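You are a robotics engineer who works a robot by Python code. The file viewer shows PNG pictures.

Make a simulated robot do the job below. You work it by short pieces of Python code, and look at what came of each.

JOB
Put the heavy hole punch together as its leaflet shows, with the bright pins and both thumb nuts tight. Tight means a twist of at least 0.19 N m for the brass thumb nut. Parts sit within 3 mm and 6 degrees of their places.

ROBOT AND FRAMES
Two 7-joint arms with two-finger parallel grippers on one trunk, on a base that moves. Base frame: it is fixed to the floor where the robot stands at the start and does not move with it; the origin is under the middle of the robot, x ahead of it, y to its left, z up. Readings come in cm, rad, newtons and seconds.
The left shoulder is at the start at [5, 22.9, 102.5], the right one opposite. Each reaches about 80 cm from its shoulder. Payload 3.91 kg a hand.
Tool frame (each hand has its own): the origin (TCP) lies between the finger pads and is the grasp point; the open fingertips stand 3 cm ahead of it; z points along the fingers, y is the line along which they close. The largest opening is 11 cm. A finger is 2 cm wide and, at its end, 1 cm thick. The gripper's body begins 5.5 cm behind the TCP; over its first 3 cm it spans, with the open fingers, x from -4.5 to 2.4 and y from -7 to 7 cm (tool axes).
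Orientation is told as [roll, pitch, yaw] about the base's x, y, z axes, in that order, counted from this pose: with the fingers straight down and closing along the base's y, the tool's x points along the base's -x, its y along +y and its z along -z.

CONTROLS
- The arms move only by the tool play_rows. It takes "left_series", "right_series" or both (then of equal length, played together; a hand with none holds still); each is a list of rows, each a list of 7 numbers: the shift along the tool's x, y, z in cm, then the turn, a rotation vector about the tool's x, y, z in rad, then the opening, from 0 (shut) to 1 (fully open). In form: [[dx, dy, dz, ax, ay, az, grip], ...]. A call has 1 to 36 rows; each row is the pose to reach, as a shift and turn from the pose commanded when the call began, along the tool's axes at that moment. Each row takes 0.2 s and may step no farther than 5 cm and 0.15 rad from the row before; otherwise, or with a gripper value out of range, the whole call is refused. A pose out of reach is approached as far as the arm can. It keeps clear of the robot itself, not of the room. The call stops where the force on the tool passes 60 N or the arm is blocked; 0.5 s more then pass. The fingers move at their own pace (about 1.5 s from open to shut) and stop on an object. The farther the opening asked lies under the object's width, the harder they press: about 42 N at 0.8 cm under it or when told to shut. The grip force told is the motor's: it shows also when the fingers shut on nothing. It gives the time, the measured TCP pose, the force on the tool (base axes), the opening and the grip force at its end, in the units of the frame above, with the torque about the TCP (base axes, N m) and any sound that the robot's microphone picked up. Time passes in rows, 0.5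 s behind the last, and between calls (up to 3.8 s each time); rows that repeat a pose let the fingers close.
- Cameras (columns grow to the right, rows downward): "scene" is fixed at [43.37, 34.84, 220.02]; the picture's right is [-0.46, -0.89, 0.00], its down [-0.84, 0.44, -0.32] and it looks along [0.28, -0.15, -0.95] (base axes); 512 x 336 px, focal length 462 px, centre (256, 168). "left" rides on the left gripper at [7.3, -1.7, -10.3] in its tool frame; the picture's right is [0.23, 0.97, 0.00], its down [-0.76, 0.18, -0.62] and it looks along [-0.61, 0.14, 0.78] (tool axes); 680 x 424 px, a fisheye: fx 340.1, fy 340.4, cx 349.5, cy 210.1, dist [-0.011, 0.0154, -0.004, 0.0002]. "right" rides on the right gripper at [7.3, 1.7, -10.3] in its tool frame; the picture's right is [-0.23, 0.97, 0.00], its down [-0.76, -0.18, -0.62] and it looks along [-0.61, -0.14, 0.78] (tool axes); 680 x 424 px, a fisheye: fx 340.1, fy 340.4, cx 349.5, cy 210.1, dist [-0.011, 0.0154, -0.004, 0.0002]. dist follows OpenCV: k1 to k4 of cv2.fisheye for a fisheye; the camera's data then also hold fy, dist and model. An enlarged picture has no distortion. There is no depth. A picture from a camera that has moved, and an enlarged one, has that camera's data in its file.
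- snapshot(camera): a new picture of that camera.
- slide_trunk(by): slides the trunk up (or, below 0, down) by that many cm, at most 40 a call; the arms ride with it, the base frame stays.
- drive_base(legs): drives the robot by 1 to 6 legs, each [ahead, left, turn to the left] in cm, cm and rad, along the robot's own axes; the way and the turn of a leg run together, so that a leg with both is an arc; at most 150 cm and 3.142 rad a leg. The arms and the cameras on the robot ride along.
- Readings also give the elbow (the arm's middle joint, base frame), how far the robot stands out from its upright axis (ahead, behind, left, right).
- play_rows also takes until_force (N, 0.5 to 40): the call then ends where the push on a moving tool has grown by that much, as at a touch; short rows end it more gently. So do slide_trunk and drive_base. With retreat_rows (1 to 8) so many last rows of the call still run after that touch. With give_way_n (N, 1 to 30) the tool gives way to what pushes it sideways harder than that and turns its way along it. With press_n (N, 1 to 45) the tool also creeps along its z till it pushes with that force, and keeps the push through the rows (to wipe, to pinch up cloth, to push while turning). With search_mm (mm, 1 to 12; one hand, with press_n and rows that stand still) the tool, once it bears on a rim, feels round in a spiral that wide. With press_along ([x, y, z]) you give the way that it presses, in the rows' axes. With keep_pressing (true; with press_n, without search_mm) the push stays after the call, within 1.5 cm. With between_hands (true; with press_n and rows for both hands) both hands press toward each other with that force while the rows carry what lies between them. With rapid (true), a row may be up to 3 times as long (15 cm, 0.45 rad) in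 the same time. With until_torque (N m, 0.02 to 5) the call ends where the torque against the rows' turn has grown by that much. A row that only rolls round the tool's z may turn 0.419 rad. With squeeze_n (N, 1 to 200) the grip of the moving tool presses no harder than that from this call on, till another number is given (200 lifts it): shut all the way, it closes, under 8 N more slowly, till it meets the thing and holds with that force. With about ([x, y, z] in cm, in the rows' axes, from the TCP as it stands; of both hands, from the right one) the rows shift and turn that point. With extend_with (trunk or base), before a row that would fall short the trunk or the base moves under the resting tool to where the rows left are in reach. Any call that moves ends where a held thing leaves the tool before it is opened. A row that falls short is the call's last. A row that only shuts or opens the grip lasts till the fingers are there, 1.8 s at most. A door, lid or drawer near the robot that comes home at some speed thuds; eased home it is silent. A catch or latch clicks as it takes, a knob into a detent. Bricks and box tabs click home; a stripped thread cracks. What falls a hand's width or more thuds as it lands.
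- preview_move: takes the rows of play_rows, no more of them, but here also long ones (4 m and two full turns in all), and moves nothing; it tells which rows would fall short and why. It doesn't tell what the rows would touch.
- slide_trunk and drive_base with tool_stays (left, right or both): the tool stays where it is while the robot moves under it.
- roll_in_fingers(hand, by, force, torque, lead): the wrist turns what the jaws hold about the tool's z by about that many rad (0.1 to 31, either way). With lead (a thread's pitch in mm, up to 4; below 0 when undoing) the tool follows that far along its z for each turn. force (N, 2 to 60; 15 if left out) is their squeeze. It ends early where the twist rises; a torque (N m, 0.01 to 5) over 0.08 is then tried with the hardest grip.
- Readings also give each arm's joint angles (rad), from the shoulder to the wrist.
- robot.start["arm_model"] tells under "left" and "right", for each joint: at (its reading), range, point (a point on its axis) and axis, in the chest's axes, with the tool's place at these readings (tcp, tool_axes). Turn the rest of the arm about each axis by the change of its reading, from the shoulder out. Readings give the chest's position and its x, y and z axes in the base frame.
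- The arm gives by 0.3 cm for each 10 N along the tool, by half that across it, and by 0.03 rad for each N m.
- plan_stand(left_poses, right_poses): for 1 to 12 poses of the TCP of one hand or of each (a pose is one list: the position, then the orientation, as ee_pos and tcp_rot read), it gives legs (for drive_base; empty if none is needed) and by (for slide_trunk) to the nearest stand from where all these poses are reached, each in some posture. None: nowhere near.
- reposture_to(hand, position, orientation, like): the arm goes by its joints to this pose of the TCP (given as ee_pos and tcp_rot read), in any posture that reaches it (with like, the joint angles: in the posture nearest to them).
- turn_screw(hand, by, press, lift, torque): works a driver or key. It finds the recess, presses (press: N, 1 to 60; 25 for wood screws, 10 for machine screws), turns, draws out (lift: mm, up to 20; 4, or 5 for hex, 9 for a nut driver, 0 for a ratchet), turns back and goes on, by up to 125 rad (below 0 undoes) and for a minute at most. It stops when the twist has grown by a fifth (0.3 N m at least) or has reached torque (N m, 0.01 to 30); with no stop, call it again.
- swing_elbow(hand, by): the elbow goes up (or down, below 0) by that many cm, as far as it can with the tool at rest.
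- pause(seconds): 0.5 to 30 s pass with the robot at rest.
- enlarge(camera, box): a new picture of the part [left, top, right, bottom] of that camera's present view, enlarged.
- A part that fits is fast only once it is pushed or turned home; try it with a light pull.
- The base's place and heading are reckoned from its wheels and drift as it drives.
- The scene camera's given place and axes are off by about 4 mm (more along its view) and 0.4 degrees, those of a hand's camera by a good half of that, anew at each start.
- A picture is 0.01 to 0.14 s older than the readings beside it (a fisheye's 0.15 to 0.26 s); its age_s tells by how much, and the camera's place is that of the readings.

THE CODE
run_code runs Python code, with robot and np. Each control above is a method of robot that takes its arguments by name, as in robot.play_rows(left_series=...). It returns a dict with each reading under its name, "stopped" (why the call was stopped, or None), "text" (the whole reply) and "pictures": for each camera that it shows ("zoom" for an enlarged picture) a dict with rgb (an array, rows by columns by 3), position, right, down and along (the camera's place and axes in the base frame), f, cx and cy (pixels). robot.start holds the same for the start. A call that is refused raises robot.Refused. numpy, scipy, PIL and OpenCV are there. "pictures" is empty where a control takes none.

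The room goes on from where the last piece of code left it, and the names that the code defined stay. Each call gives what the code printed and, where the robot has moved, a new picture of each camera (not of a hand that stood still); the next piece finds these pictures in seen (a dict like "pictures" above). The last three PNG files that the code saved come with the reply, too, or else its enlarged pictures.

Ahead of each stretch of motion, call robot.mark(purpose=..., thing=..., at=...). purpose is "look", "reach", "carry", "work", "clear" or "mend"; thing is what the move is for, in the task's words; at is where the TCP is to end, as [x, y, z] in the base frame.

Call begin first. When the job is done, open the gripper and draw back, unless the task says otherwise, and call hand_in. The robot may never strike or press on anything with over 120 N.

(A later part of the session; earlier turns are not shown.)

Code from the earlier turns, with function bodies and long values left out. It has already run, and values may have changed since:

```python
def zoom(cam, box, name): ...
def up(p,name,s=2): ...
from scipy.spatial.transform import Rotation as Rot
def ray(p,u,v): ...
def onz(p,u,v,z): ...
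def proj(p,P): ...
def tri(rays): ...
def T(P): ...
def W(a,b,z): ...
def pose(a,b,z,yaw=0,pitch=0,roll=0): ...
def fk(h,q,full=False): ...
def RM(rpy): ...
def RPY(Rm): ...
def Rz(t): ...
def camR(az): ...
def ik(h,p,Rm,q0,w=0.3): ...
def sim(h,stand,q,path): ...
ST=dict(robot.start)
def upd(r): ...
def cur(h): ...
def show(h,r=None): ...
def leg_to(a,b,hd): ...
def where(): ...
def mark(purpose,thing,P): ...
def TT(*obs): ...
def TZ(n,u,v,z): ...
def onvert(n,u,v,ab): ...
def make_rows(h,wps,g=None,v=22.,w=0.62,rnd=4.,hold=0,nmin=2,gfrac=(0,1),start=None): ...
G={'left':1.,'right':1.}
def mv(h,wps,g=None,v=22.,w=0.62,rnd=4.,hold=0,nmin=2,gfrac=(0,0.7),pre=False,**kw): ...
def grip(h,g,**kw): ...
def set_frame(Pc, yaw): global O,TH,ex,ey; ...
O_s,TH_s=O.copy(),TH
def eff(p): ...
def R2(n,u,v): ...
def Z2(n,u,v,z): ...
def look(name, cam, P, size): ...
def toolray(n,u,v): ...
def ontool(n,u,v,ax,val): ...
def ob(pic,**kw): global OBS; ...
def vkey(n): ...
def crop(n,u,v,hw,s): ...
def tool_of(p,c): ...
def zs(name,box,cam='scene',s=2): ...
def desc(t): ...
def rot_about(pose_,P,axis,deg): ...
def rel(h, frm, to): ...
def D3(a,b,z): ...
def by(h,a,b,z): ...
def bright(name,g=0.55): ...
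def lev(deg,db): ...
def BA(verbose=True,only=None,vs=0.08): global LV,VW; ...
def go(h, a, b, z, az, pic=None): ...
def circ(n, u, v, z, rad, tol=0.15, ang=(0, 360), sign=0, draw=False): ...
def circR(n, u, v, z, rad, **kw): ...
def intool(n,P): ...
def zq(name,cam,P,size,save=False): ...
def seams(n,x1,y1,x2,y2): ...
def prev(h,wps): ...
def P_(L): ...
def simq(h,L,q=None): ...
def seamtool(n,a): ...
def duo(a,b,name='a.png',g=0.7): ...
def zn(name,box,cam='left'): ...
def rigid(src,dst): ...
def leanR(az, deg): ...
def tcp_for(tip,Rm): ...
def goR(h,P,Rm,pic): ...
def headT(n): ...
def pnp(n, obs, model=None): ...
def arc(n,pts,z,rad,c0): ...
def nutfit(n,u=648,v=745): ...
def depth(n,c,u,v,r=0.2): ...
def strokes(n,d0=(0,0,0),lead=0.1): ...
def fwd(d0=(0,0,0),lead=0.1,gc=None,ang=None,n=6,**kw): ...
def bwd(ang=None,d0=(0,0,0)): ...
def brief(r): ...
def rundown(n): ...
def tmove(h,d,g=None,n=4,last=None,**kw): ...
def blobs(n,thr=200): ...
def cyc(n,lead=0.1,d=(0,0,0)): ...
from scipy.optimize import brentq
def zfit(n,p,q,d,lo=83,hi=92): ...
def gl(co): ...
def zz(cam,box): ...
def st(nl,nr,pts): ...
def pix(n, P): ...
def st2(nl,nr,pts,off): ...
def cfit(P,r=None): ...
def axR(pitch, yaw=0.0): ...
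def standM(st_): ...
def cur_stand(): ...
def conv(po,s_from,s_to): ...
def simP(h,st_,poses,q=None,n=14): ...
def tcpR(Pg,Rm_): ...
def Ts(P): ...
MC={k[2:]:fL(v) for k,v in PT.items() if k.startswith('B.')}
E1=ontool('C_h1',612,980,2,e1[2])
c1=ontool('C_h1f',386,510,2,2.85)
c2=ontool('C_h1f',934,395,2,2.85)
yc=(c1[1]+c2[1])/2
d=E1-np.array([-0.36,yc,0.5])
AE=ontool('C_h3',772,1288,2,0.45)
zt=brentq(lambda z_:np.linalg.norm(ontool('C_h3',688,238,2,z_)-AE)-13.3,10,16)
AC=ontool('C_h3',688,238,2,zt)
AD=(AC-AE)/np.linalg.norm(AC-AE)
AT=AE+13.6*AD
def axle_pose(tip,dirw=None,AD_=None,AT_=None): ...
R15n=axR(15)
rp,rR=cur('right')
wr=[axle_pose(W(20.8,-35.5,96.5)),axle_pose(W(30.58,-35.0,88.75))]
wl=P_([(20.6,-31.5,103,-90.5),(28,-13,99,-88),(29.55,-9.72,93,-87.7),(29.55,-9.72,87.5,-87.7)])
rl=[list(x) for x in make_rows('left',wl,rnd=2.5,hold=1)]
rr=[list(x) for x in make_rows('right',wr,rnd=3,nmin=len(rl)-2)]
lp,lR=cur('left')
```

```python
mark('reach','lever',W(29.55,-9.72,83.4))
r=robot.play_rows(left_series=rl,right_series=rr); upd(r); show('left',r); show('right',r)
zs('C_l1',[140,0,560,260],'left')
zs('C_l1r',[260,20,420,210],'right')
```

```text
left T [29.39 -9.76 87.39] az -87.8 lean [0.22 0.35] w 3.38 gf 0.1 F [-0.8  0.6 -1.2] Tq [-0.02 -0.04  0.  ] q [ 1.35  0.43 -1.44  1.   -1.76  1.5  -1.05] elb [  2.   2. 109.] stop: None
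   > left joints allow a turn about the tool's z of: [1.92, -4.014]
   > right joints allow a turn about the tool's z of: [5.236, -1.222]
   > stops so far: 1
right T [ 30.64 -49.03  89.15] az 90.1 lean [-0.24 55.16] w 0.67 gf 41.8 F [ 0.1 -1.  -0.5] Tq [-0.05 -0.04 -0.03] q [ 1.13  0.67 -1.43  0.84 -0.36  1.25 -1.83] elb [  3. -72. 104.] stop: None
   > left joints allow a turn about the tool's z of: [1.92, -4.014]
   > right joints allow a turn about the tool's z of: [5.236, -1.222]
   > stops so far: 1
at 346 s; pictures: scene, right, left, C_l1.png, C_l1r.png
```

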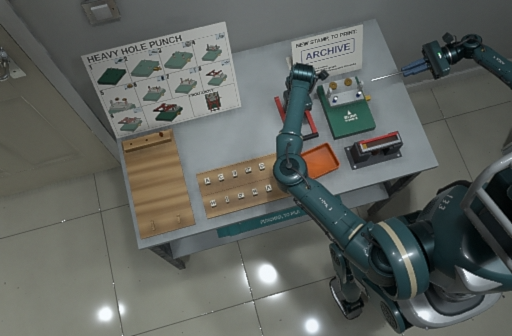

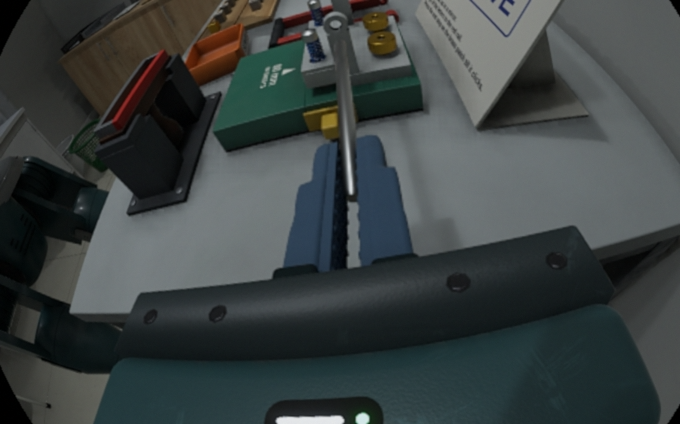

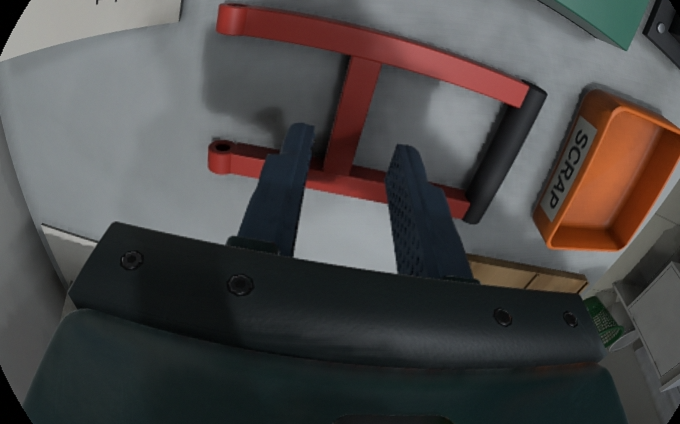

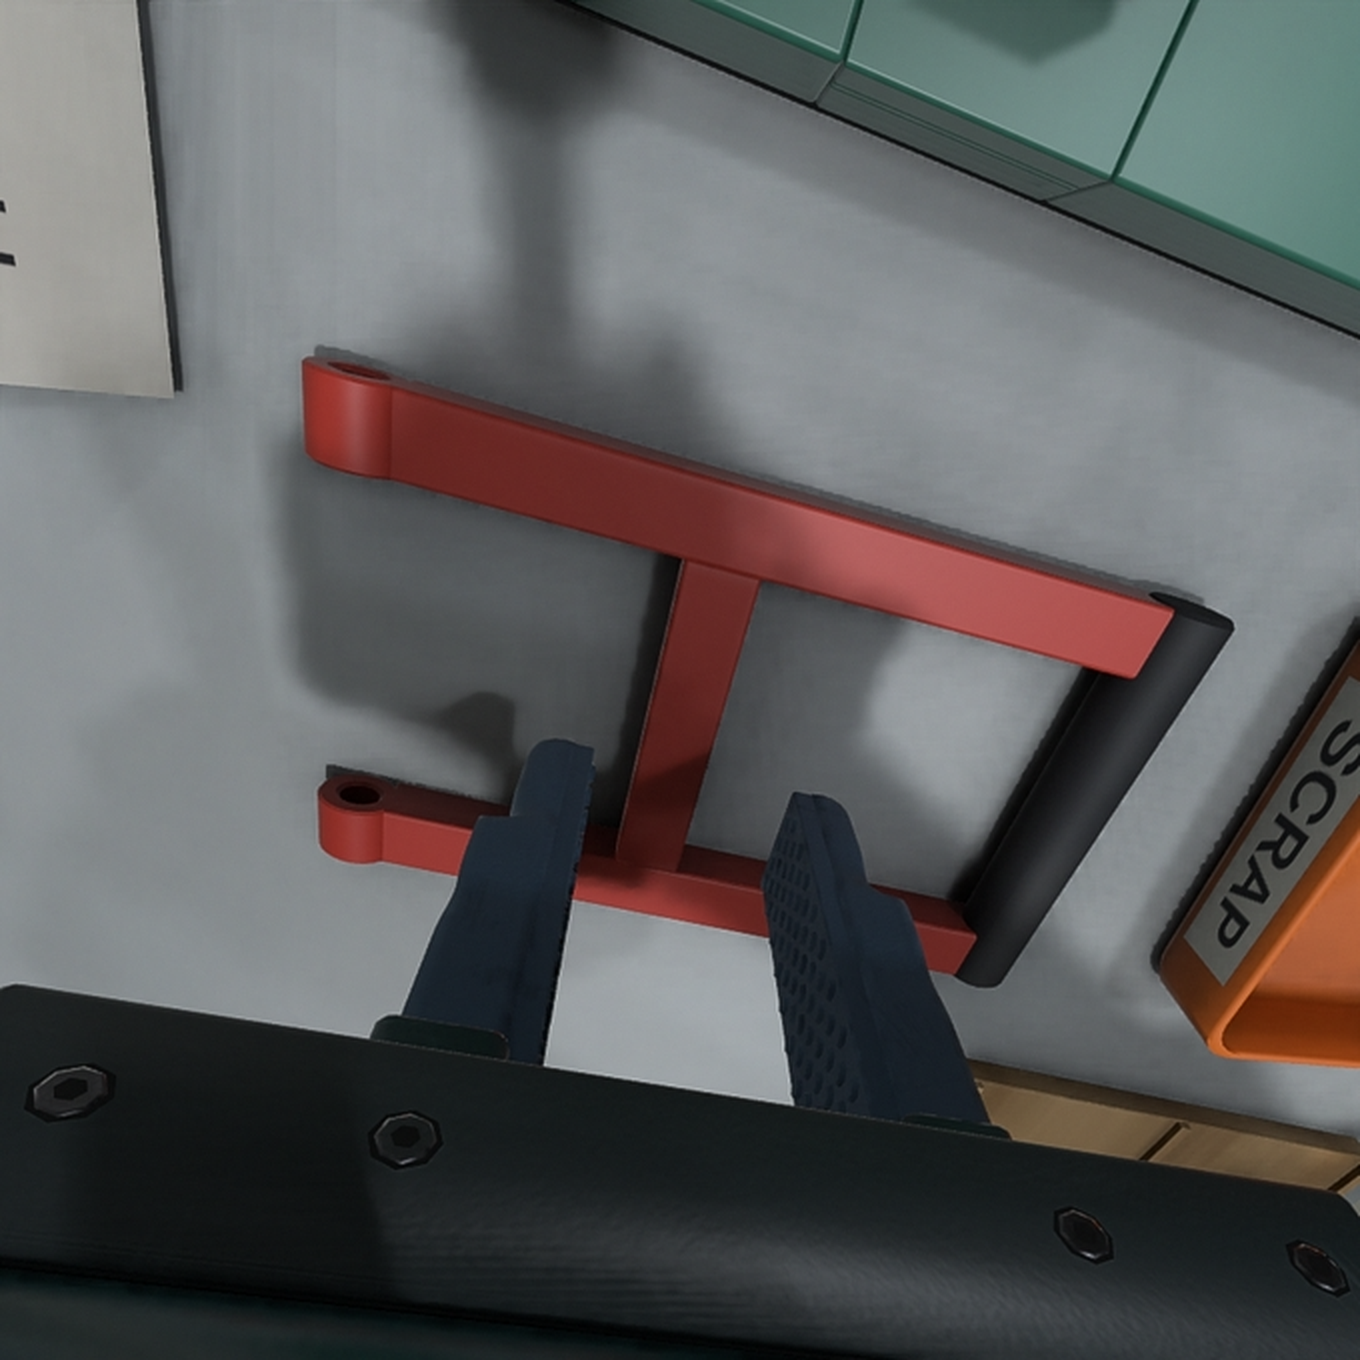

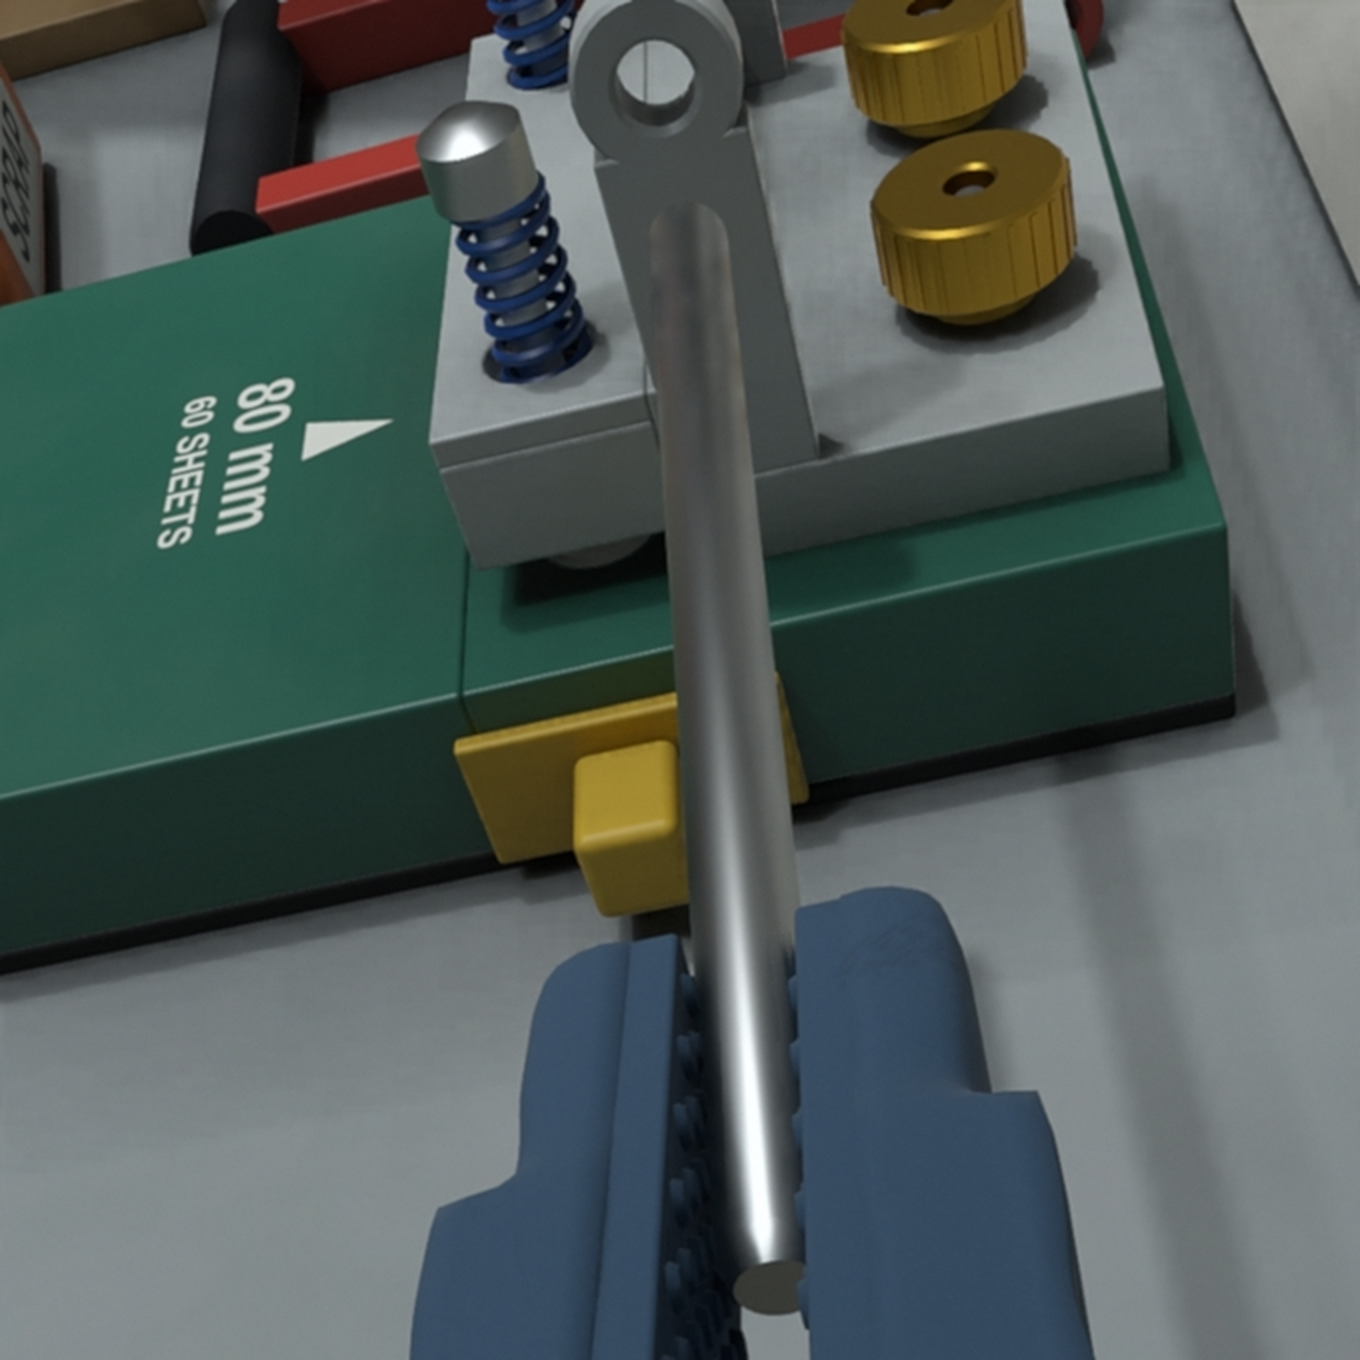

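```python
n='C_l1'
f_=pnp(n,{'seamBL':(843,58),'seamFL':(1116,178),'card':(175,397),'barR1':(759,581),'barR2':(682,561),'barL2':(617,860)},model=MC)
for z in (81.3,81.5):
    Q=[intool(n,W(*TZ(n,*p_,z))) for p_ in [(682,561),(759,581),(679,872),(617,860),(391,389),(391,476),(383,815),(383,858),(1173,612),(1136,678),(976,937),(957,973)]]
    print(np.round(Q,2)); print(np.mean(Q[:4],0))
def Ws(a,b,z):
    c_,s_=np.cos(TH_s),np.sin(TH_s); return np.array([O_s[0]+c_*a-s_*b,O_s[1]+s_*a+c_*b,z])
zs('leaf9',[112,95,190,140],'scene')
zs('C_l1e',[195,0,275,50],'left')
zs('C_l1f',[185,120,265,190],'left')
```

```text
pnp shift [-0.006 -0.158 -0.437] yaw -0.77 res 0.052
[[ 3.46 -0.82  6.12]
 [ 3.45  0.65  6.12]
 [-3.15  0.67  6.13]
 [-3.16 -0.81  6.13]
 [ 4.89 -6.05  6.13]
 [ 3.63 -6.03  6.13]
 [-3.2  -6.14  6.14]
 [-4.36 -6.14  6.14]
 [ 4.72  8.45  6.11]
 [ 3.43  8.49  6.11]
 [-3.32  8.36  6.12]
 [-4.52  8.41  6.12]]
[ 0.149 -0.08   6.128]
[[ 3.5  -0.84  5.92]
 [ 3.49  0.62  5.92]
 [-3.02  0.64  5.93]
 [-3.03 -0.82  5.93]
 [ 4.92 -5.99  5.93]
 [ 3.67 -5.98  5.93]
 [-3.07 -6.09  5.94]
 [-4.22 -6.08  5.94]
 [ 4.74  8.32  5.91]
 [ 3.47  8.36  5.91]
 [-3.19  8.23  5.92]
 [-4.38  8.29  5.92]]
[ 0.235 -0.1    5.928]
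at 346 s; pictures: leaf9.png, C_l1e.png, C_l1f.png
```

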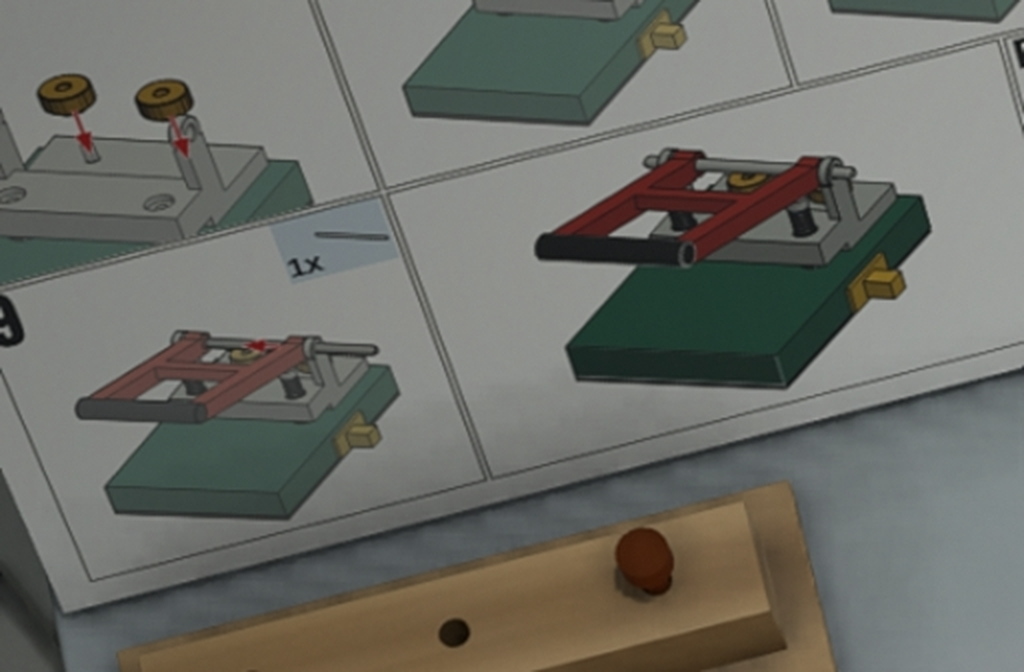

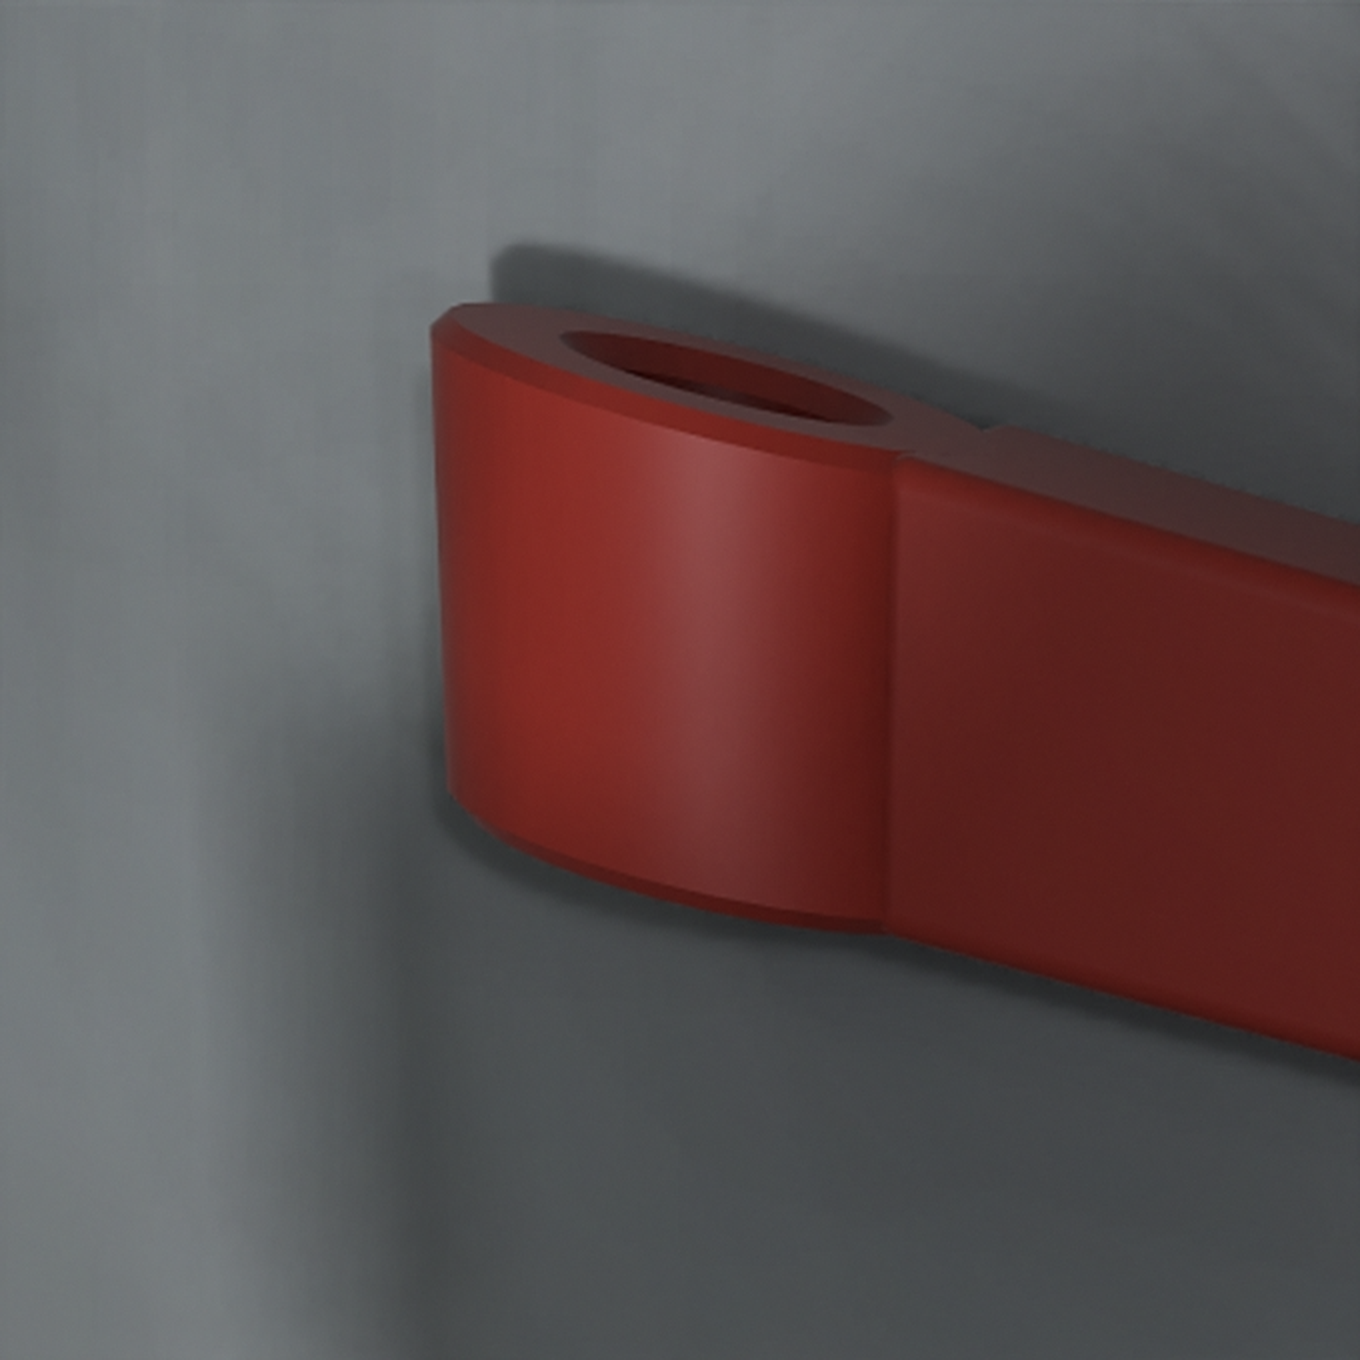

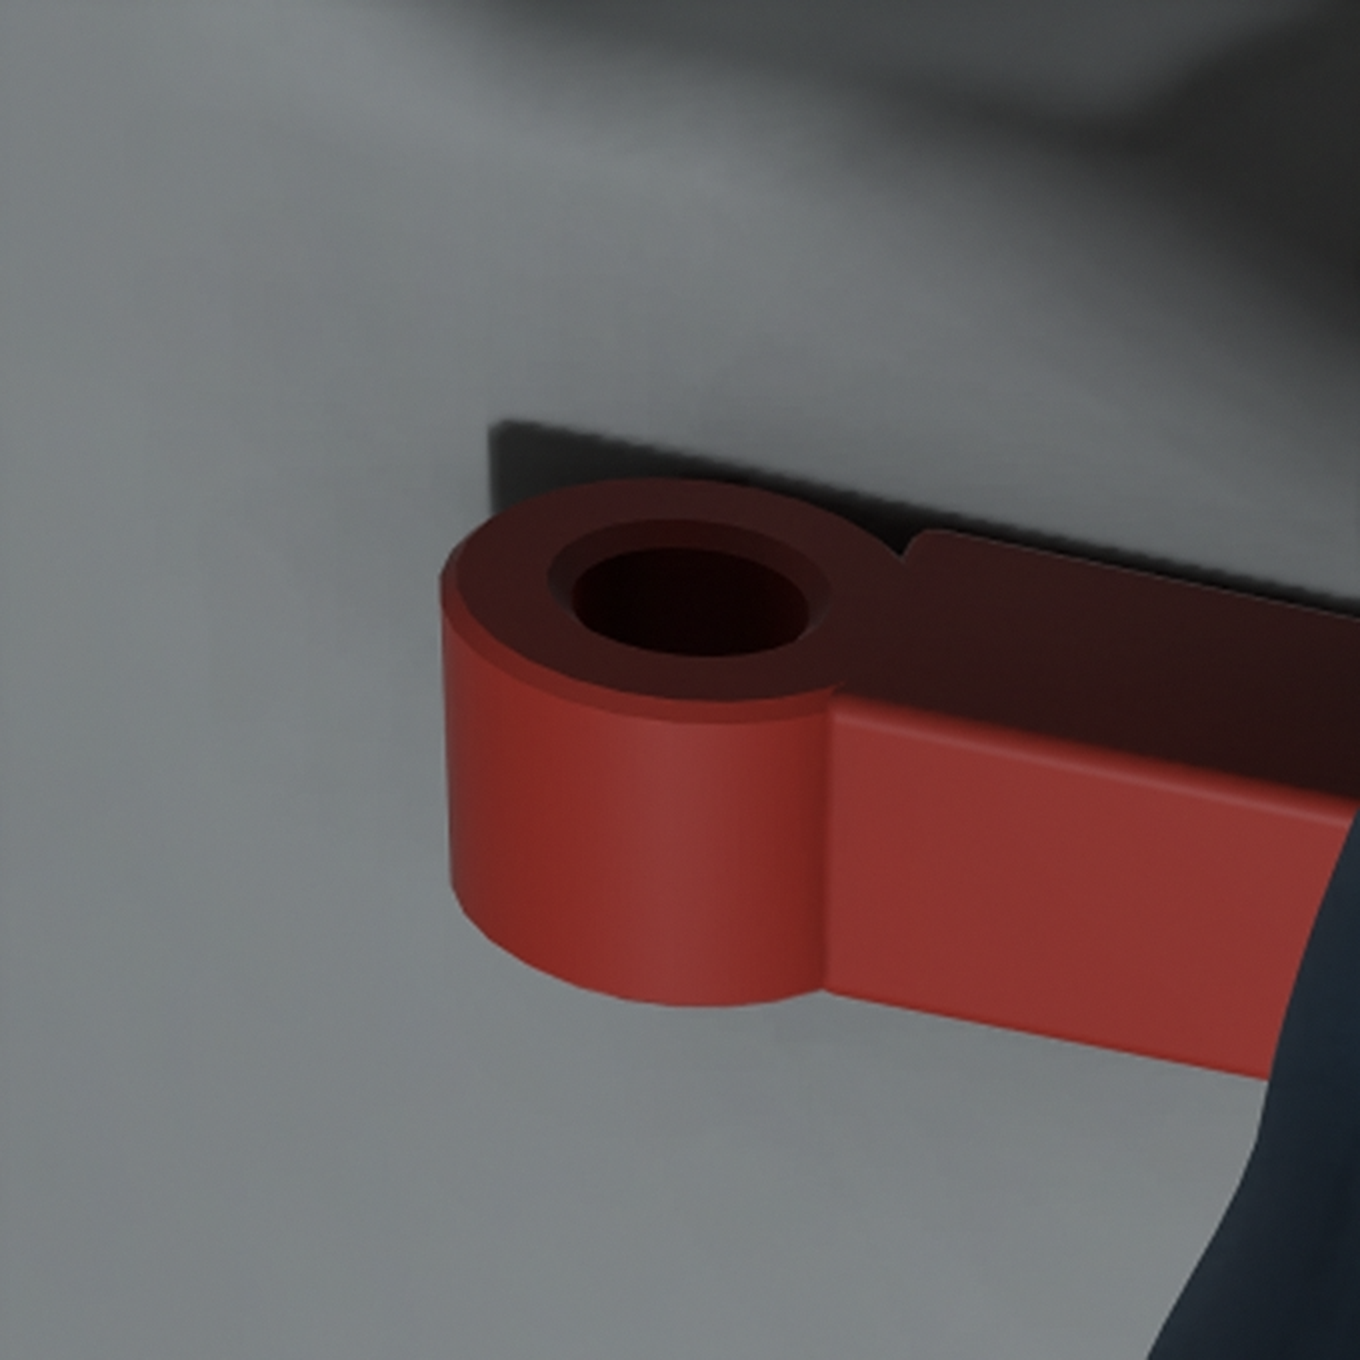

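```python
import inspect
where()
```

```text
base [-28.763 -34.664   0.   ] 4.499313279409648 chest [33.28, -19.34, 114.94] out [65.4, 29.5, 40.6, 46.7]
at 346 s; pictures: none, as the robot has not moved
```

```python
show('left'); show('right'); print(G)
zs('D_l0',[0,0,680,424],'left'); zs('D_r0',[100,0,580,424],'right')
zq('D_s0','scene',W(25,-18,82),50,save=True)
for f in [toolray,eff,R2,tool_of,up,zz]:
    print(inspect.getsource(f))
```

```text
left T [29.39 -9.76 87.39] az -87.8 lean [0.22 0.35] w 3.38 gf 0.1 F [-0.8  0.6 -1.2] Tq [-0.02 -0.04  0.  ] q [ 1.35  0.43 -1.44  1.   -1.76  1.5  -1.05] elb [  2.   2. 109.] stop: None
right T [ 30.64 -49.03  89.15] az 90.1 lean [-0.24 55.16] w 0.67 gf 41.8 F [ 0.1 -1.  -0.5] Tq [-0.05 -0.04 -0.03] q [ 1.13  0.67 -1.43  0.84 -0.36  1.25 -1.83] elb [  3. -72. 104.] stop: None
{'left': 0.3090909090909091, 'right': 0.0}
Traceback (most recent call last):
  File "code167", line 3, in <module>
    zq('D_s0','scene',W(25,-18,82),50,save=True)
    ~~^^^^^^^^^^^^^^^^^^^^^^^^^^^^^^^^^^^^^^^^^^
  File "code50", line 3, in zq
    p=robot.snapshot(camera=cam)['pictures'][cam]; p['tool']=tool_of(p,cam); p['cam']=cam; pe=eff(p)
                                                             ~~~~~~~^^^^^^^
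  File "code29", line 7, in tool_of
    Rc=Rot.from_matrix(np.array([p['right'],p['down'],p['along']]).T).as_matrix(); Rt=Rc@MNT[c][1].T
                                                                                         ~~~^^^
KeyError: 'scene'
at 346 s; pictures: D_l0.png, D_r0.png
```

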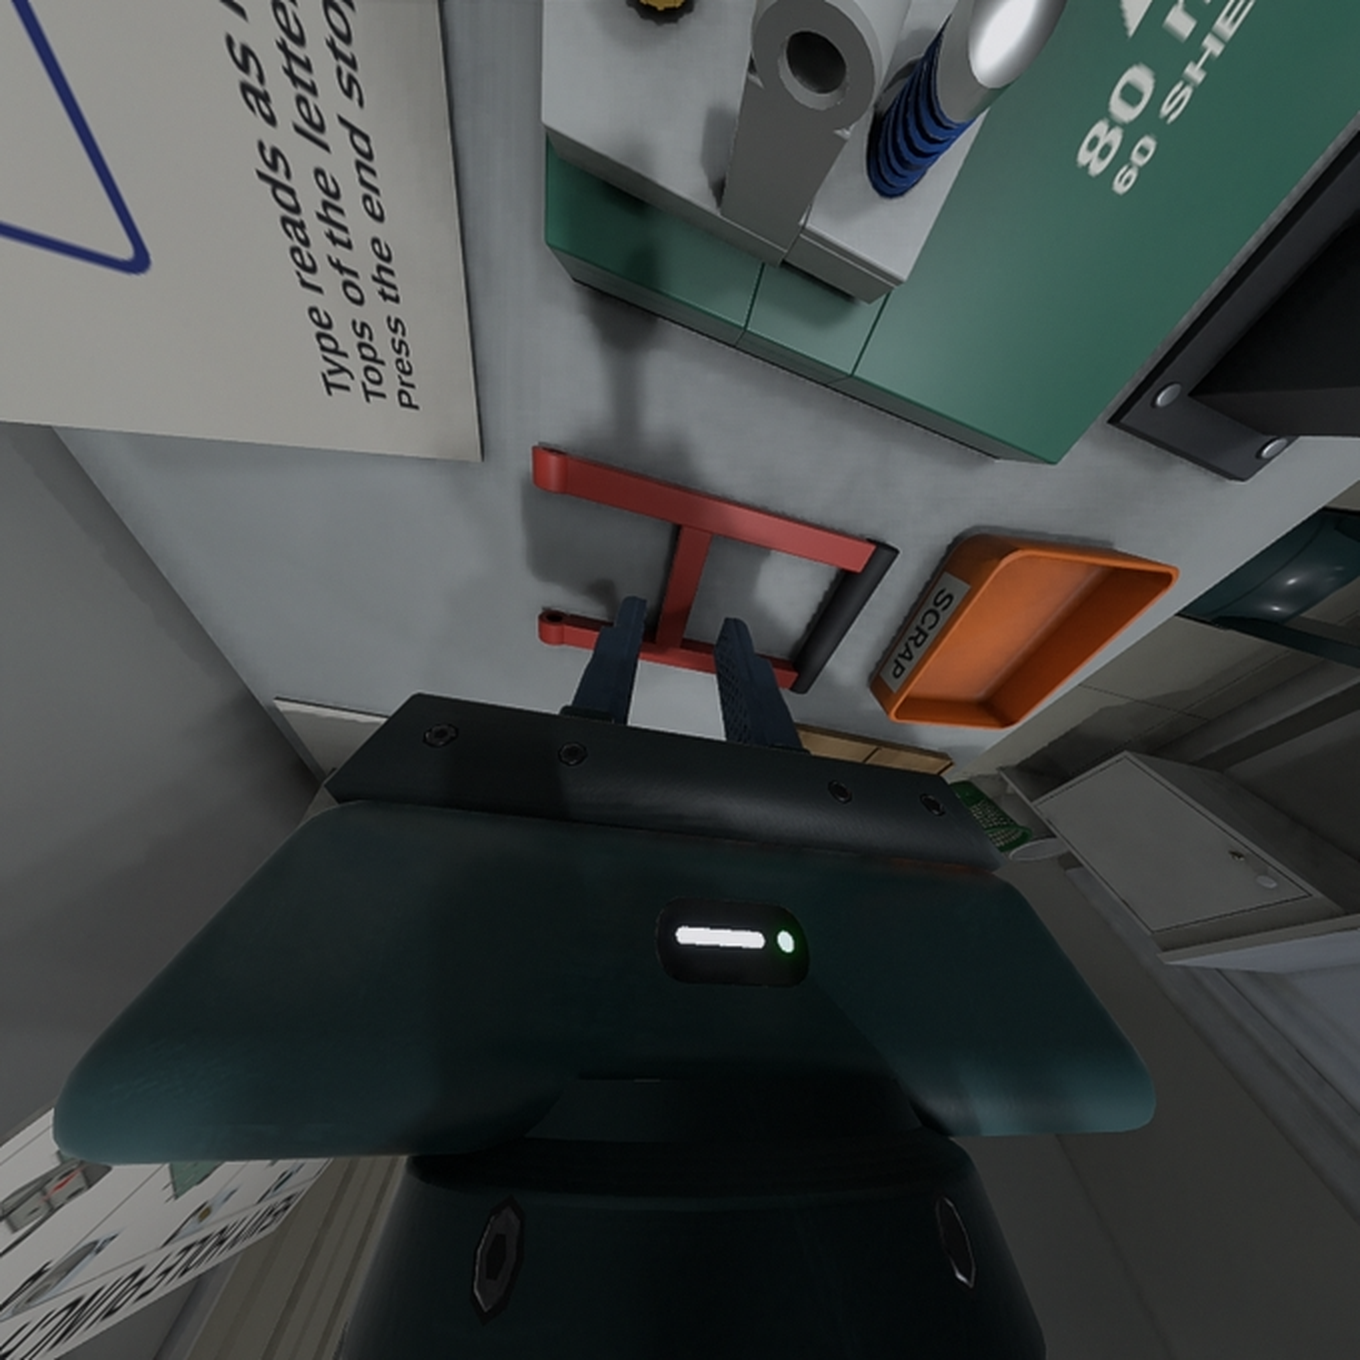

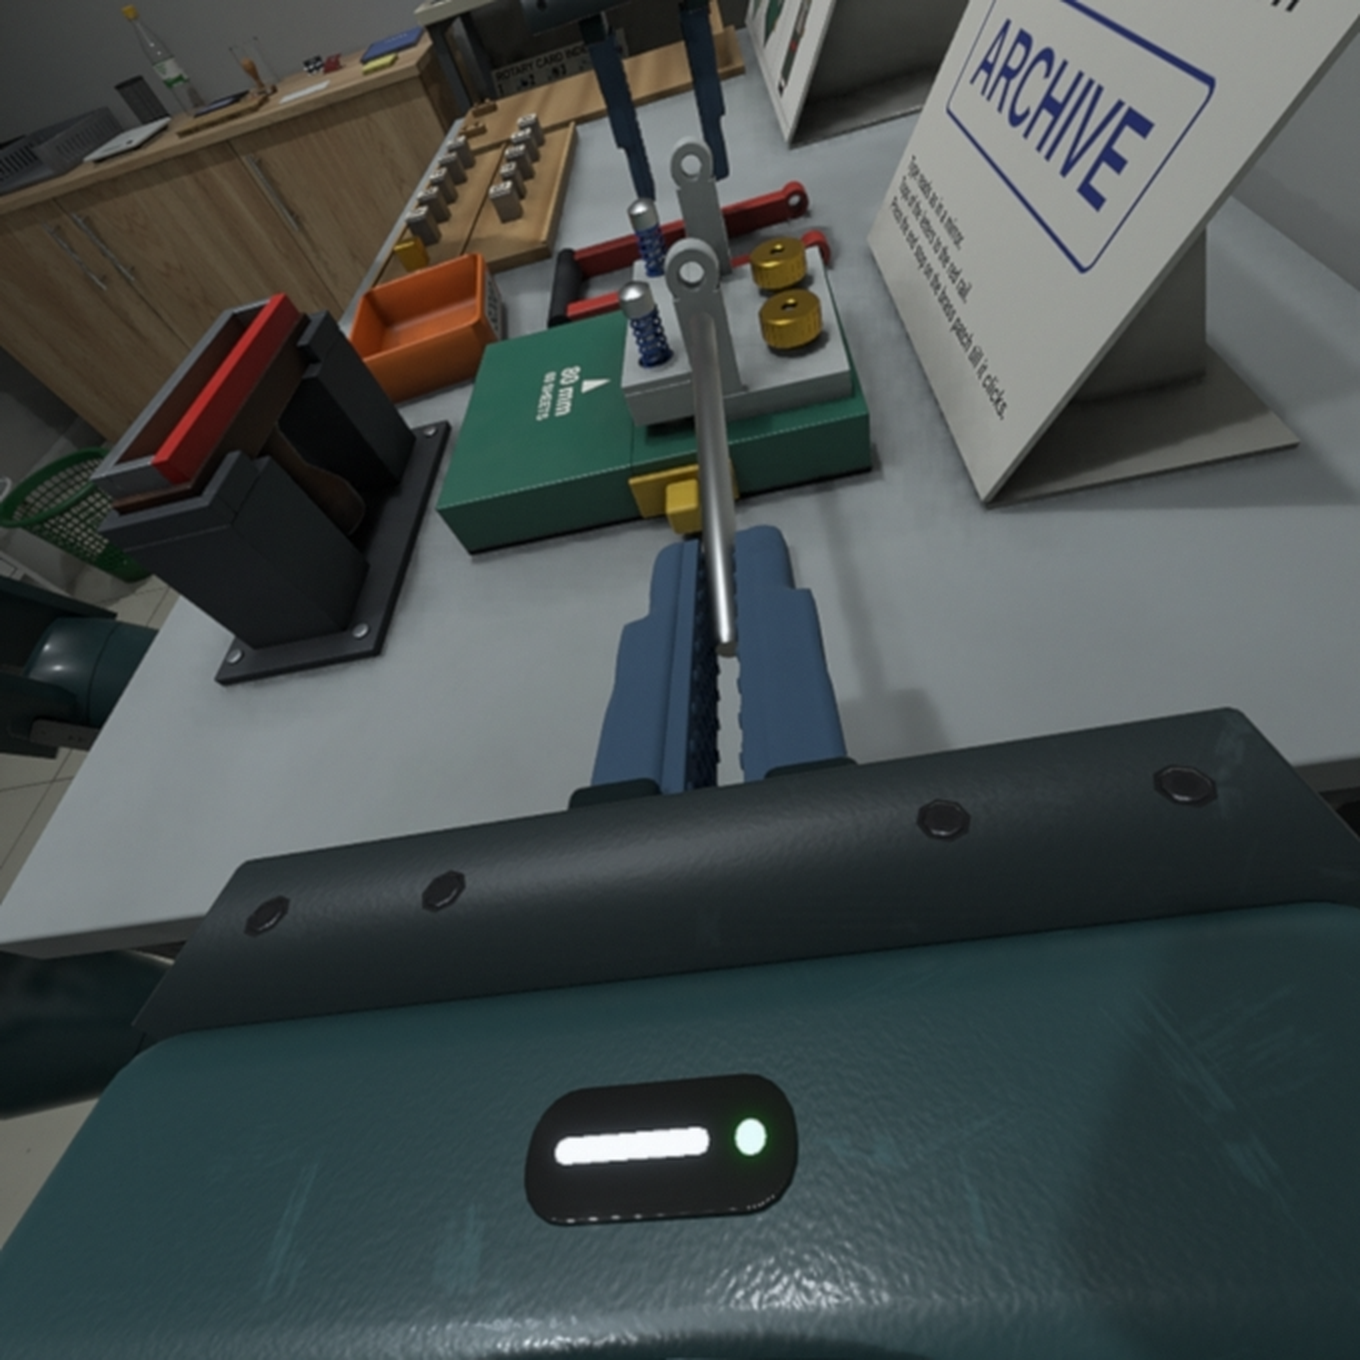

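```python
p,Rm=cur('left')
mark('reach','red lever',p+Rm@np.array([0.12,-0.08,4.15]))
tmove('left',[0.12,-0.08,4.15],g=2.8,n=5,until_force=4)
zs('D_l1',[200,60,500,360],'left')
zq('D_r1','right',W(29.4,-9.8,82),22,save=True)
```

```text
left T [29.56 -9.9  83.33] az -87.8 lean [0.1  0.35] w 2.77 gf 0.2 F [-0.4  0.6  0.2] Tq [0.02 0.01 0.03] q [ 1.3   0.39 -1.46  0.92 -1.78  1.42 -1.08] elb [  2.   1. 107.] stop: None
   > left joints allow a turn about the tool's z of: [1.92, -4.189]
   > stops so far: 1
at 349 s; pictures: scene, left, D_l1.png, D_r1.png
```

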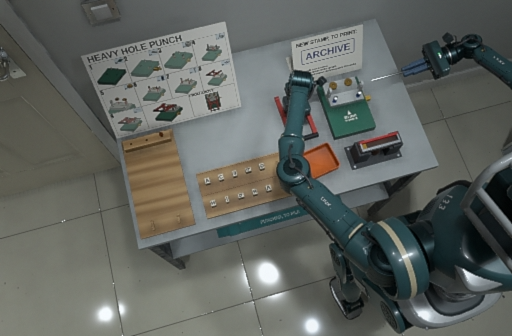

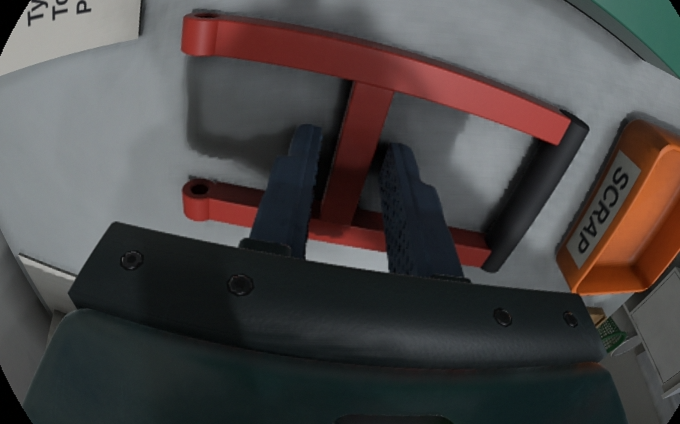

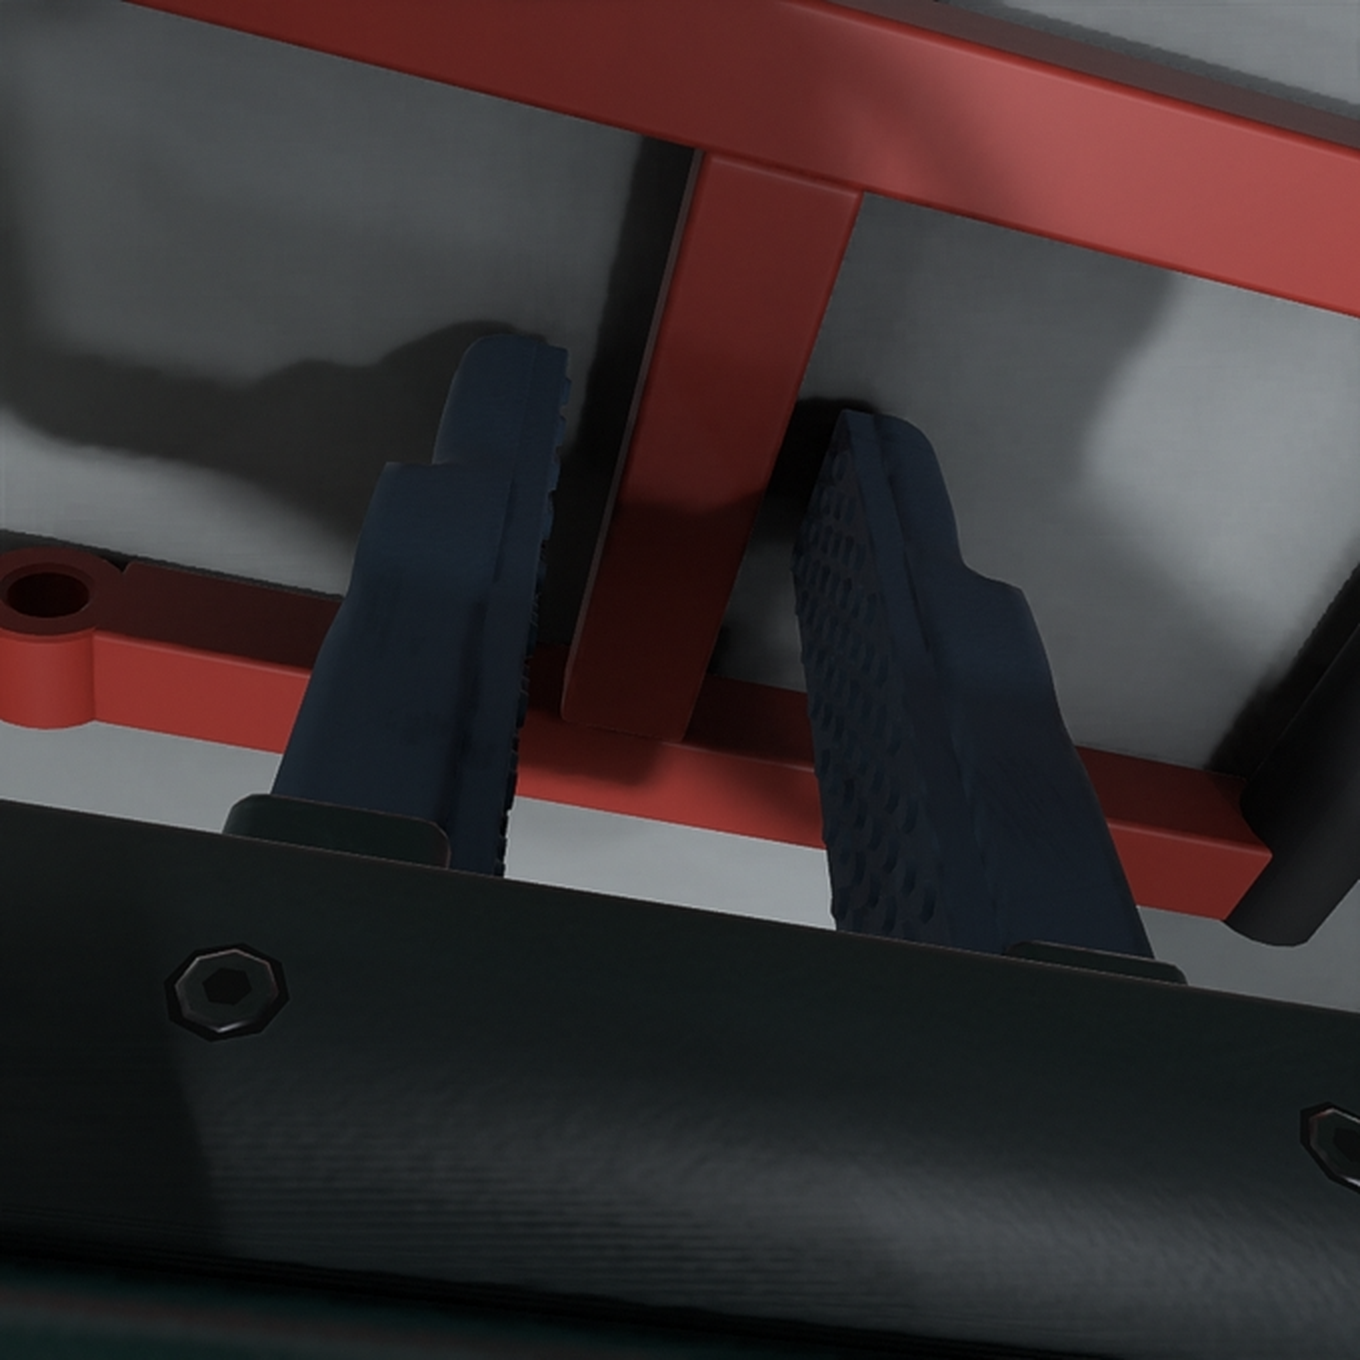

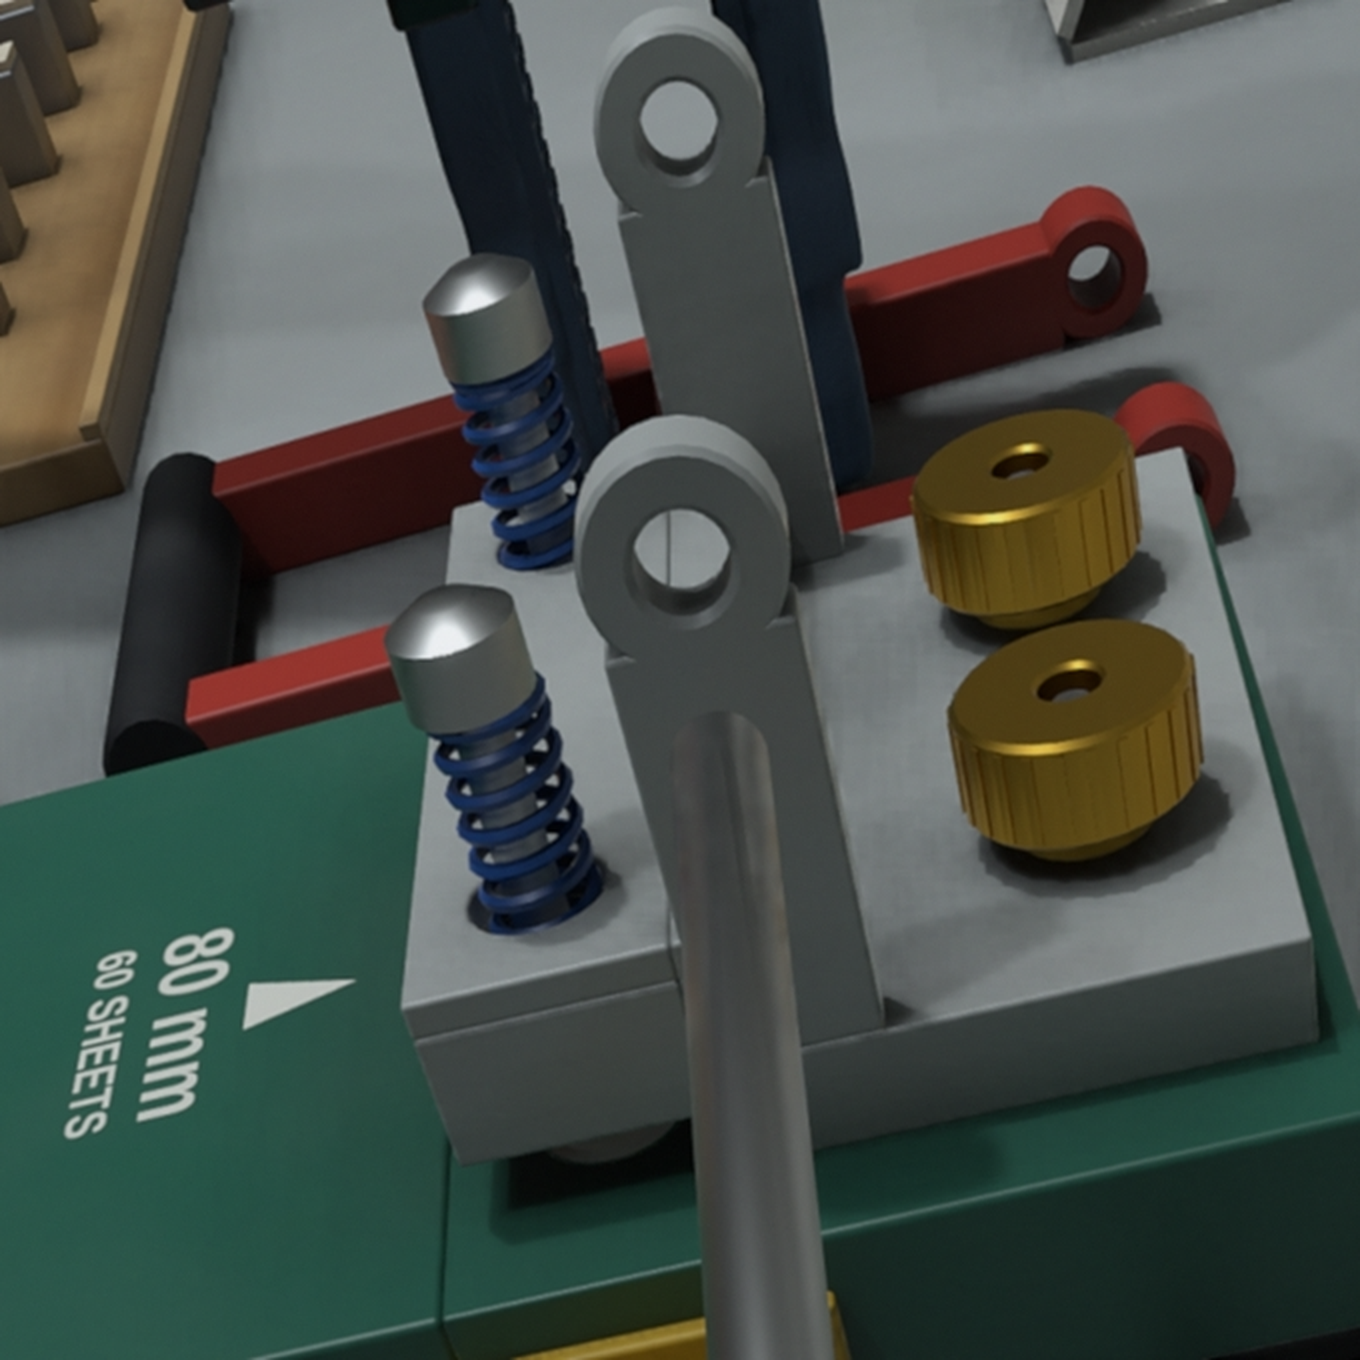

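```python
for z in (1.8,2.0,2.2):
    pts=[ontool('D_l1',u,v,2,z) for u,v in[(700,152),(863,192),(566,714),(683,742)]]
    print(z,[q.round(2) for q in pts])
print([ontool('D_l1',u,v,2,3.07).round(2) for u,v in[(566,350),(845,411)]])
```

```text
1.8 [array([ 3.54, -0.72,  1.8 ]), array([3.53, 0.73, 1.8 ]), array([-2.88, -0.73,  1.8 ]), array([-2.99,  0.67,  1.8 ])]
2.0 [array([ 3.48, -0.71,  2.  ]), array([3.48, 0.77, 2.  ]), array([-3.05, -0.71,  2.  ]), array([-3.16,  0.71,  2.  ])]
2.2 [array([ 3.42, -0.69,  2.2 ]), array([3.42, 0.81, 2.2 ]), array([-3.22, -0.69,  2.2 ]), array([-3.33,  0.76,  2.2 ])]
[array([ 0.91, -1.49,  3.07]), array([0.9 , 1.53, 3.07])]
at 349 s; pictures: none, as the robot has not moved
```

```python
grip('left',0,squeeze_n=200)
zs('D_l2',[150,0,450,300],'left')
zs('D_l2b',[380,50,640,310],'left')
zq('D_r2','right',W(29.4,-9.8,82),22,save=True)
```

```text
left T [29.56 -9.88 83.32] az -87.4 lean [-0.01  0.23] w 1.43 gf 42.3 F [-0.2  1.2  0.5] Tq [-0.01  0.01  0.02] q [ 1.3   0.39 -1.46  0.92 -1.78  1.42 -1.08] elb [  2.   1. 107.] stop: None
   > left joints allow a turn about the tool's z of: [1.92, -4.189]
   > stops so far: 1
at 349 s; pictures: scene, left, D_l2.png, D_l2b.png, D_r2.png
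```

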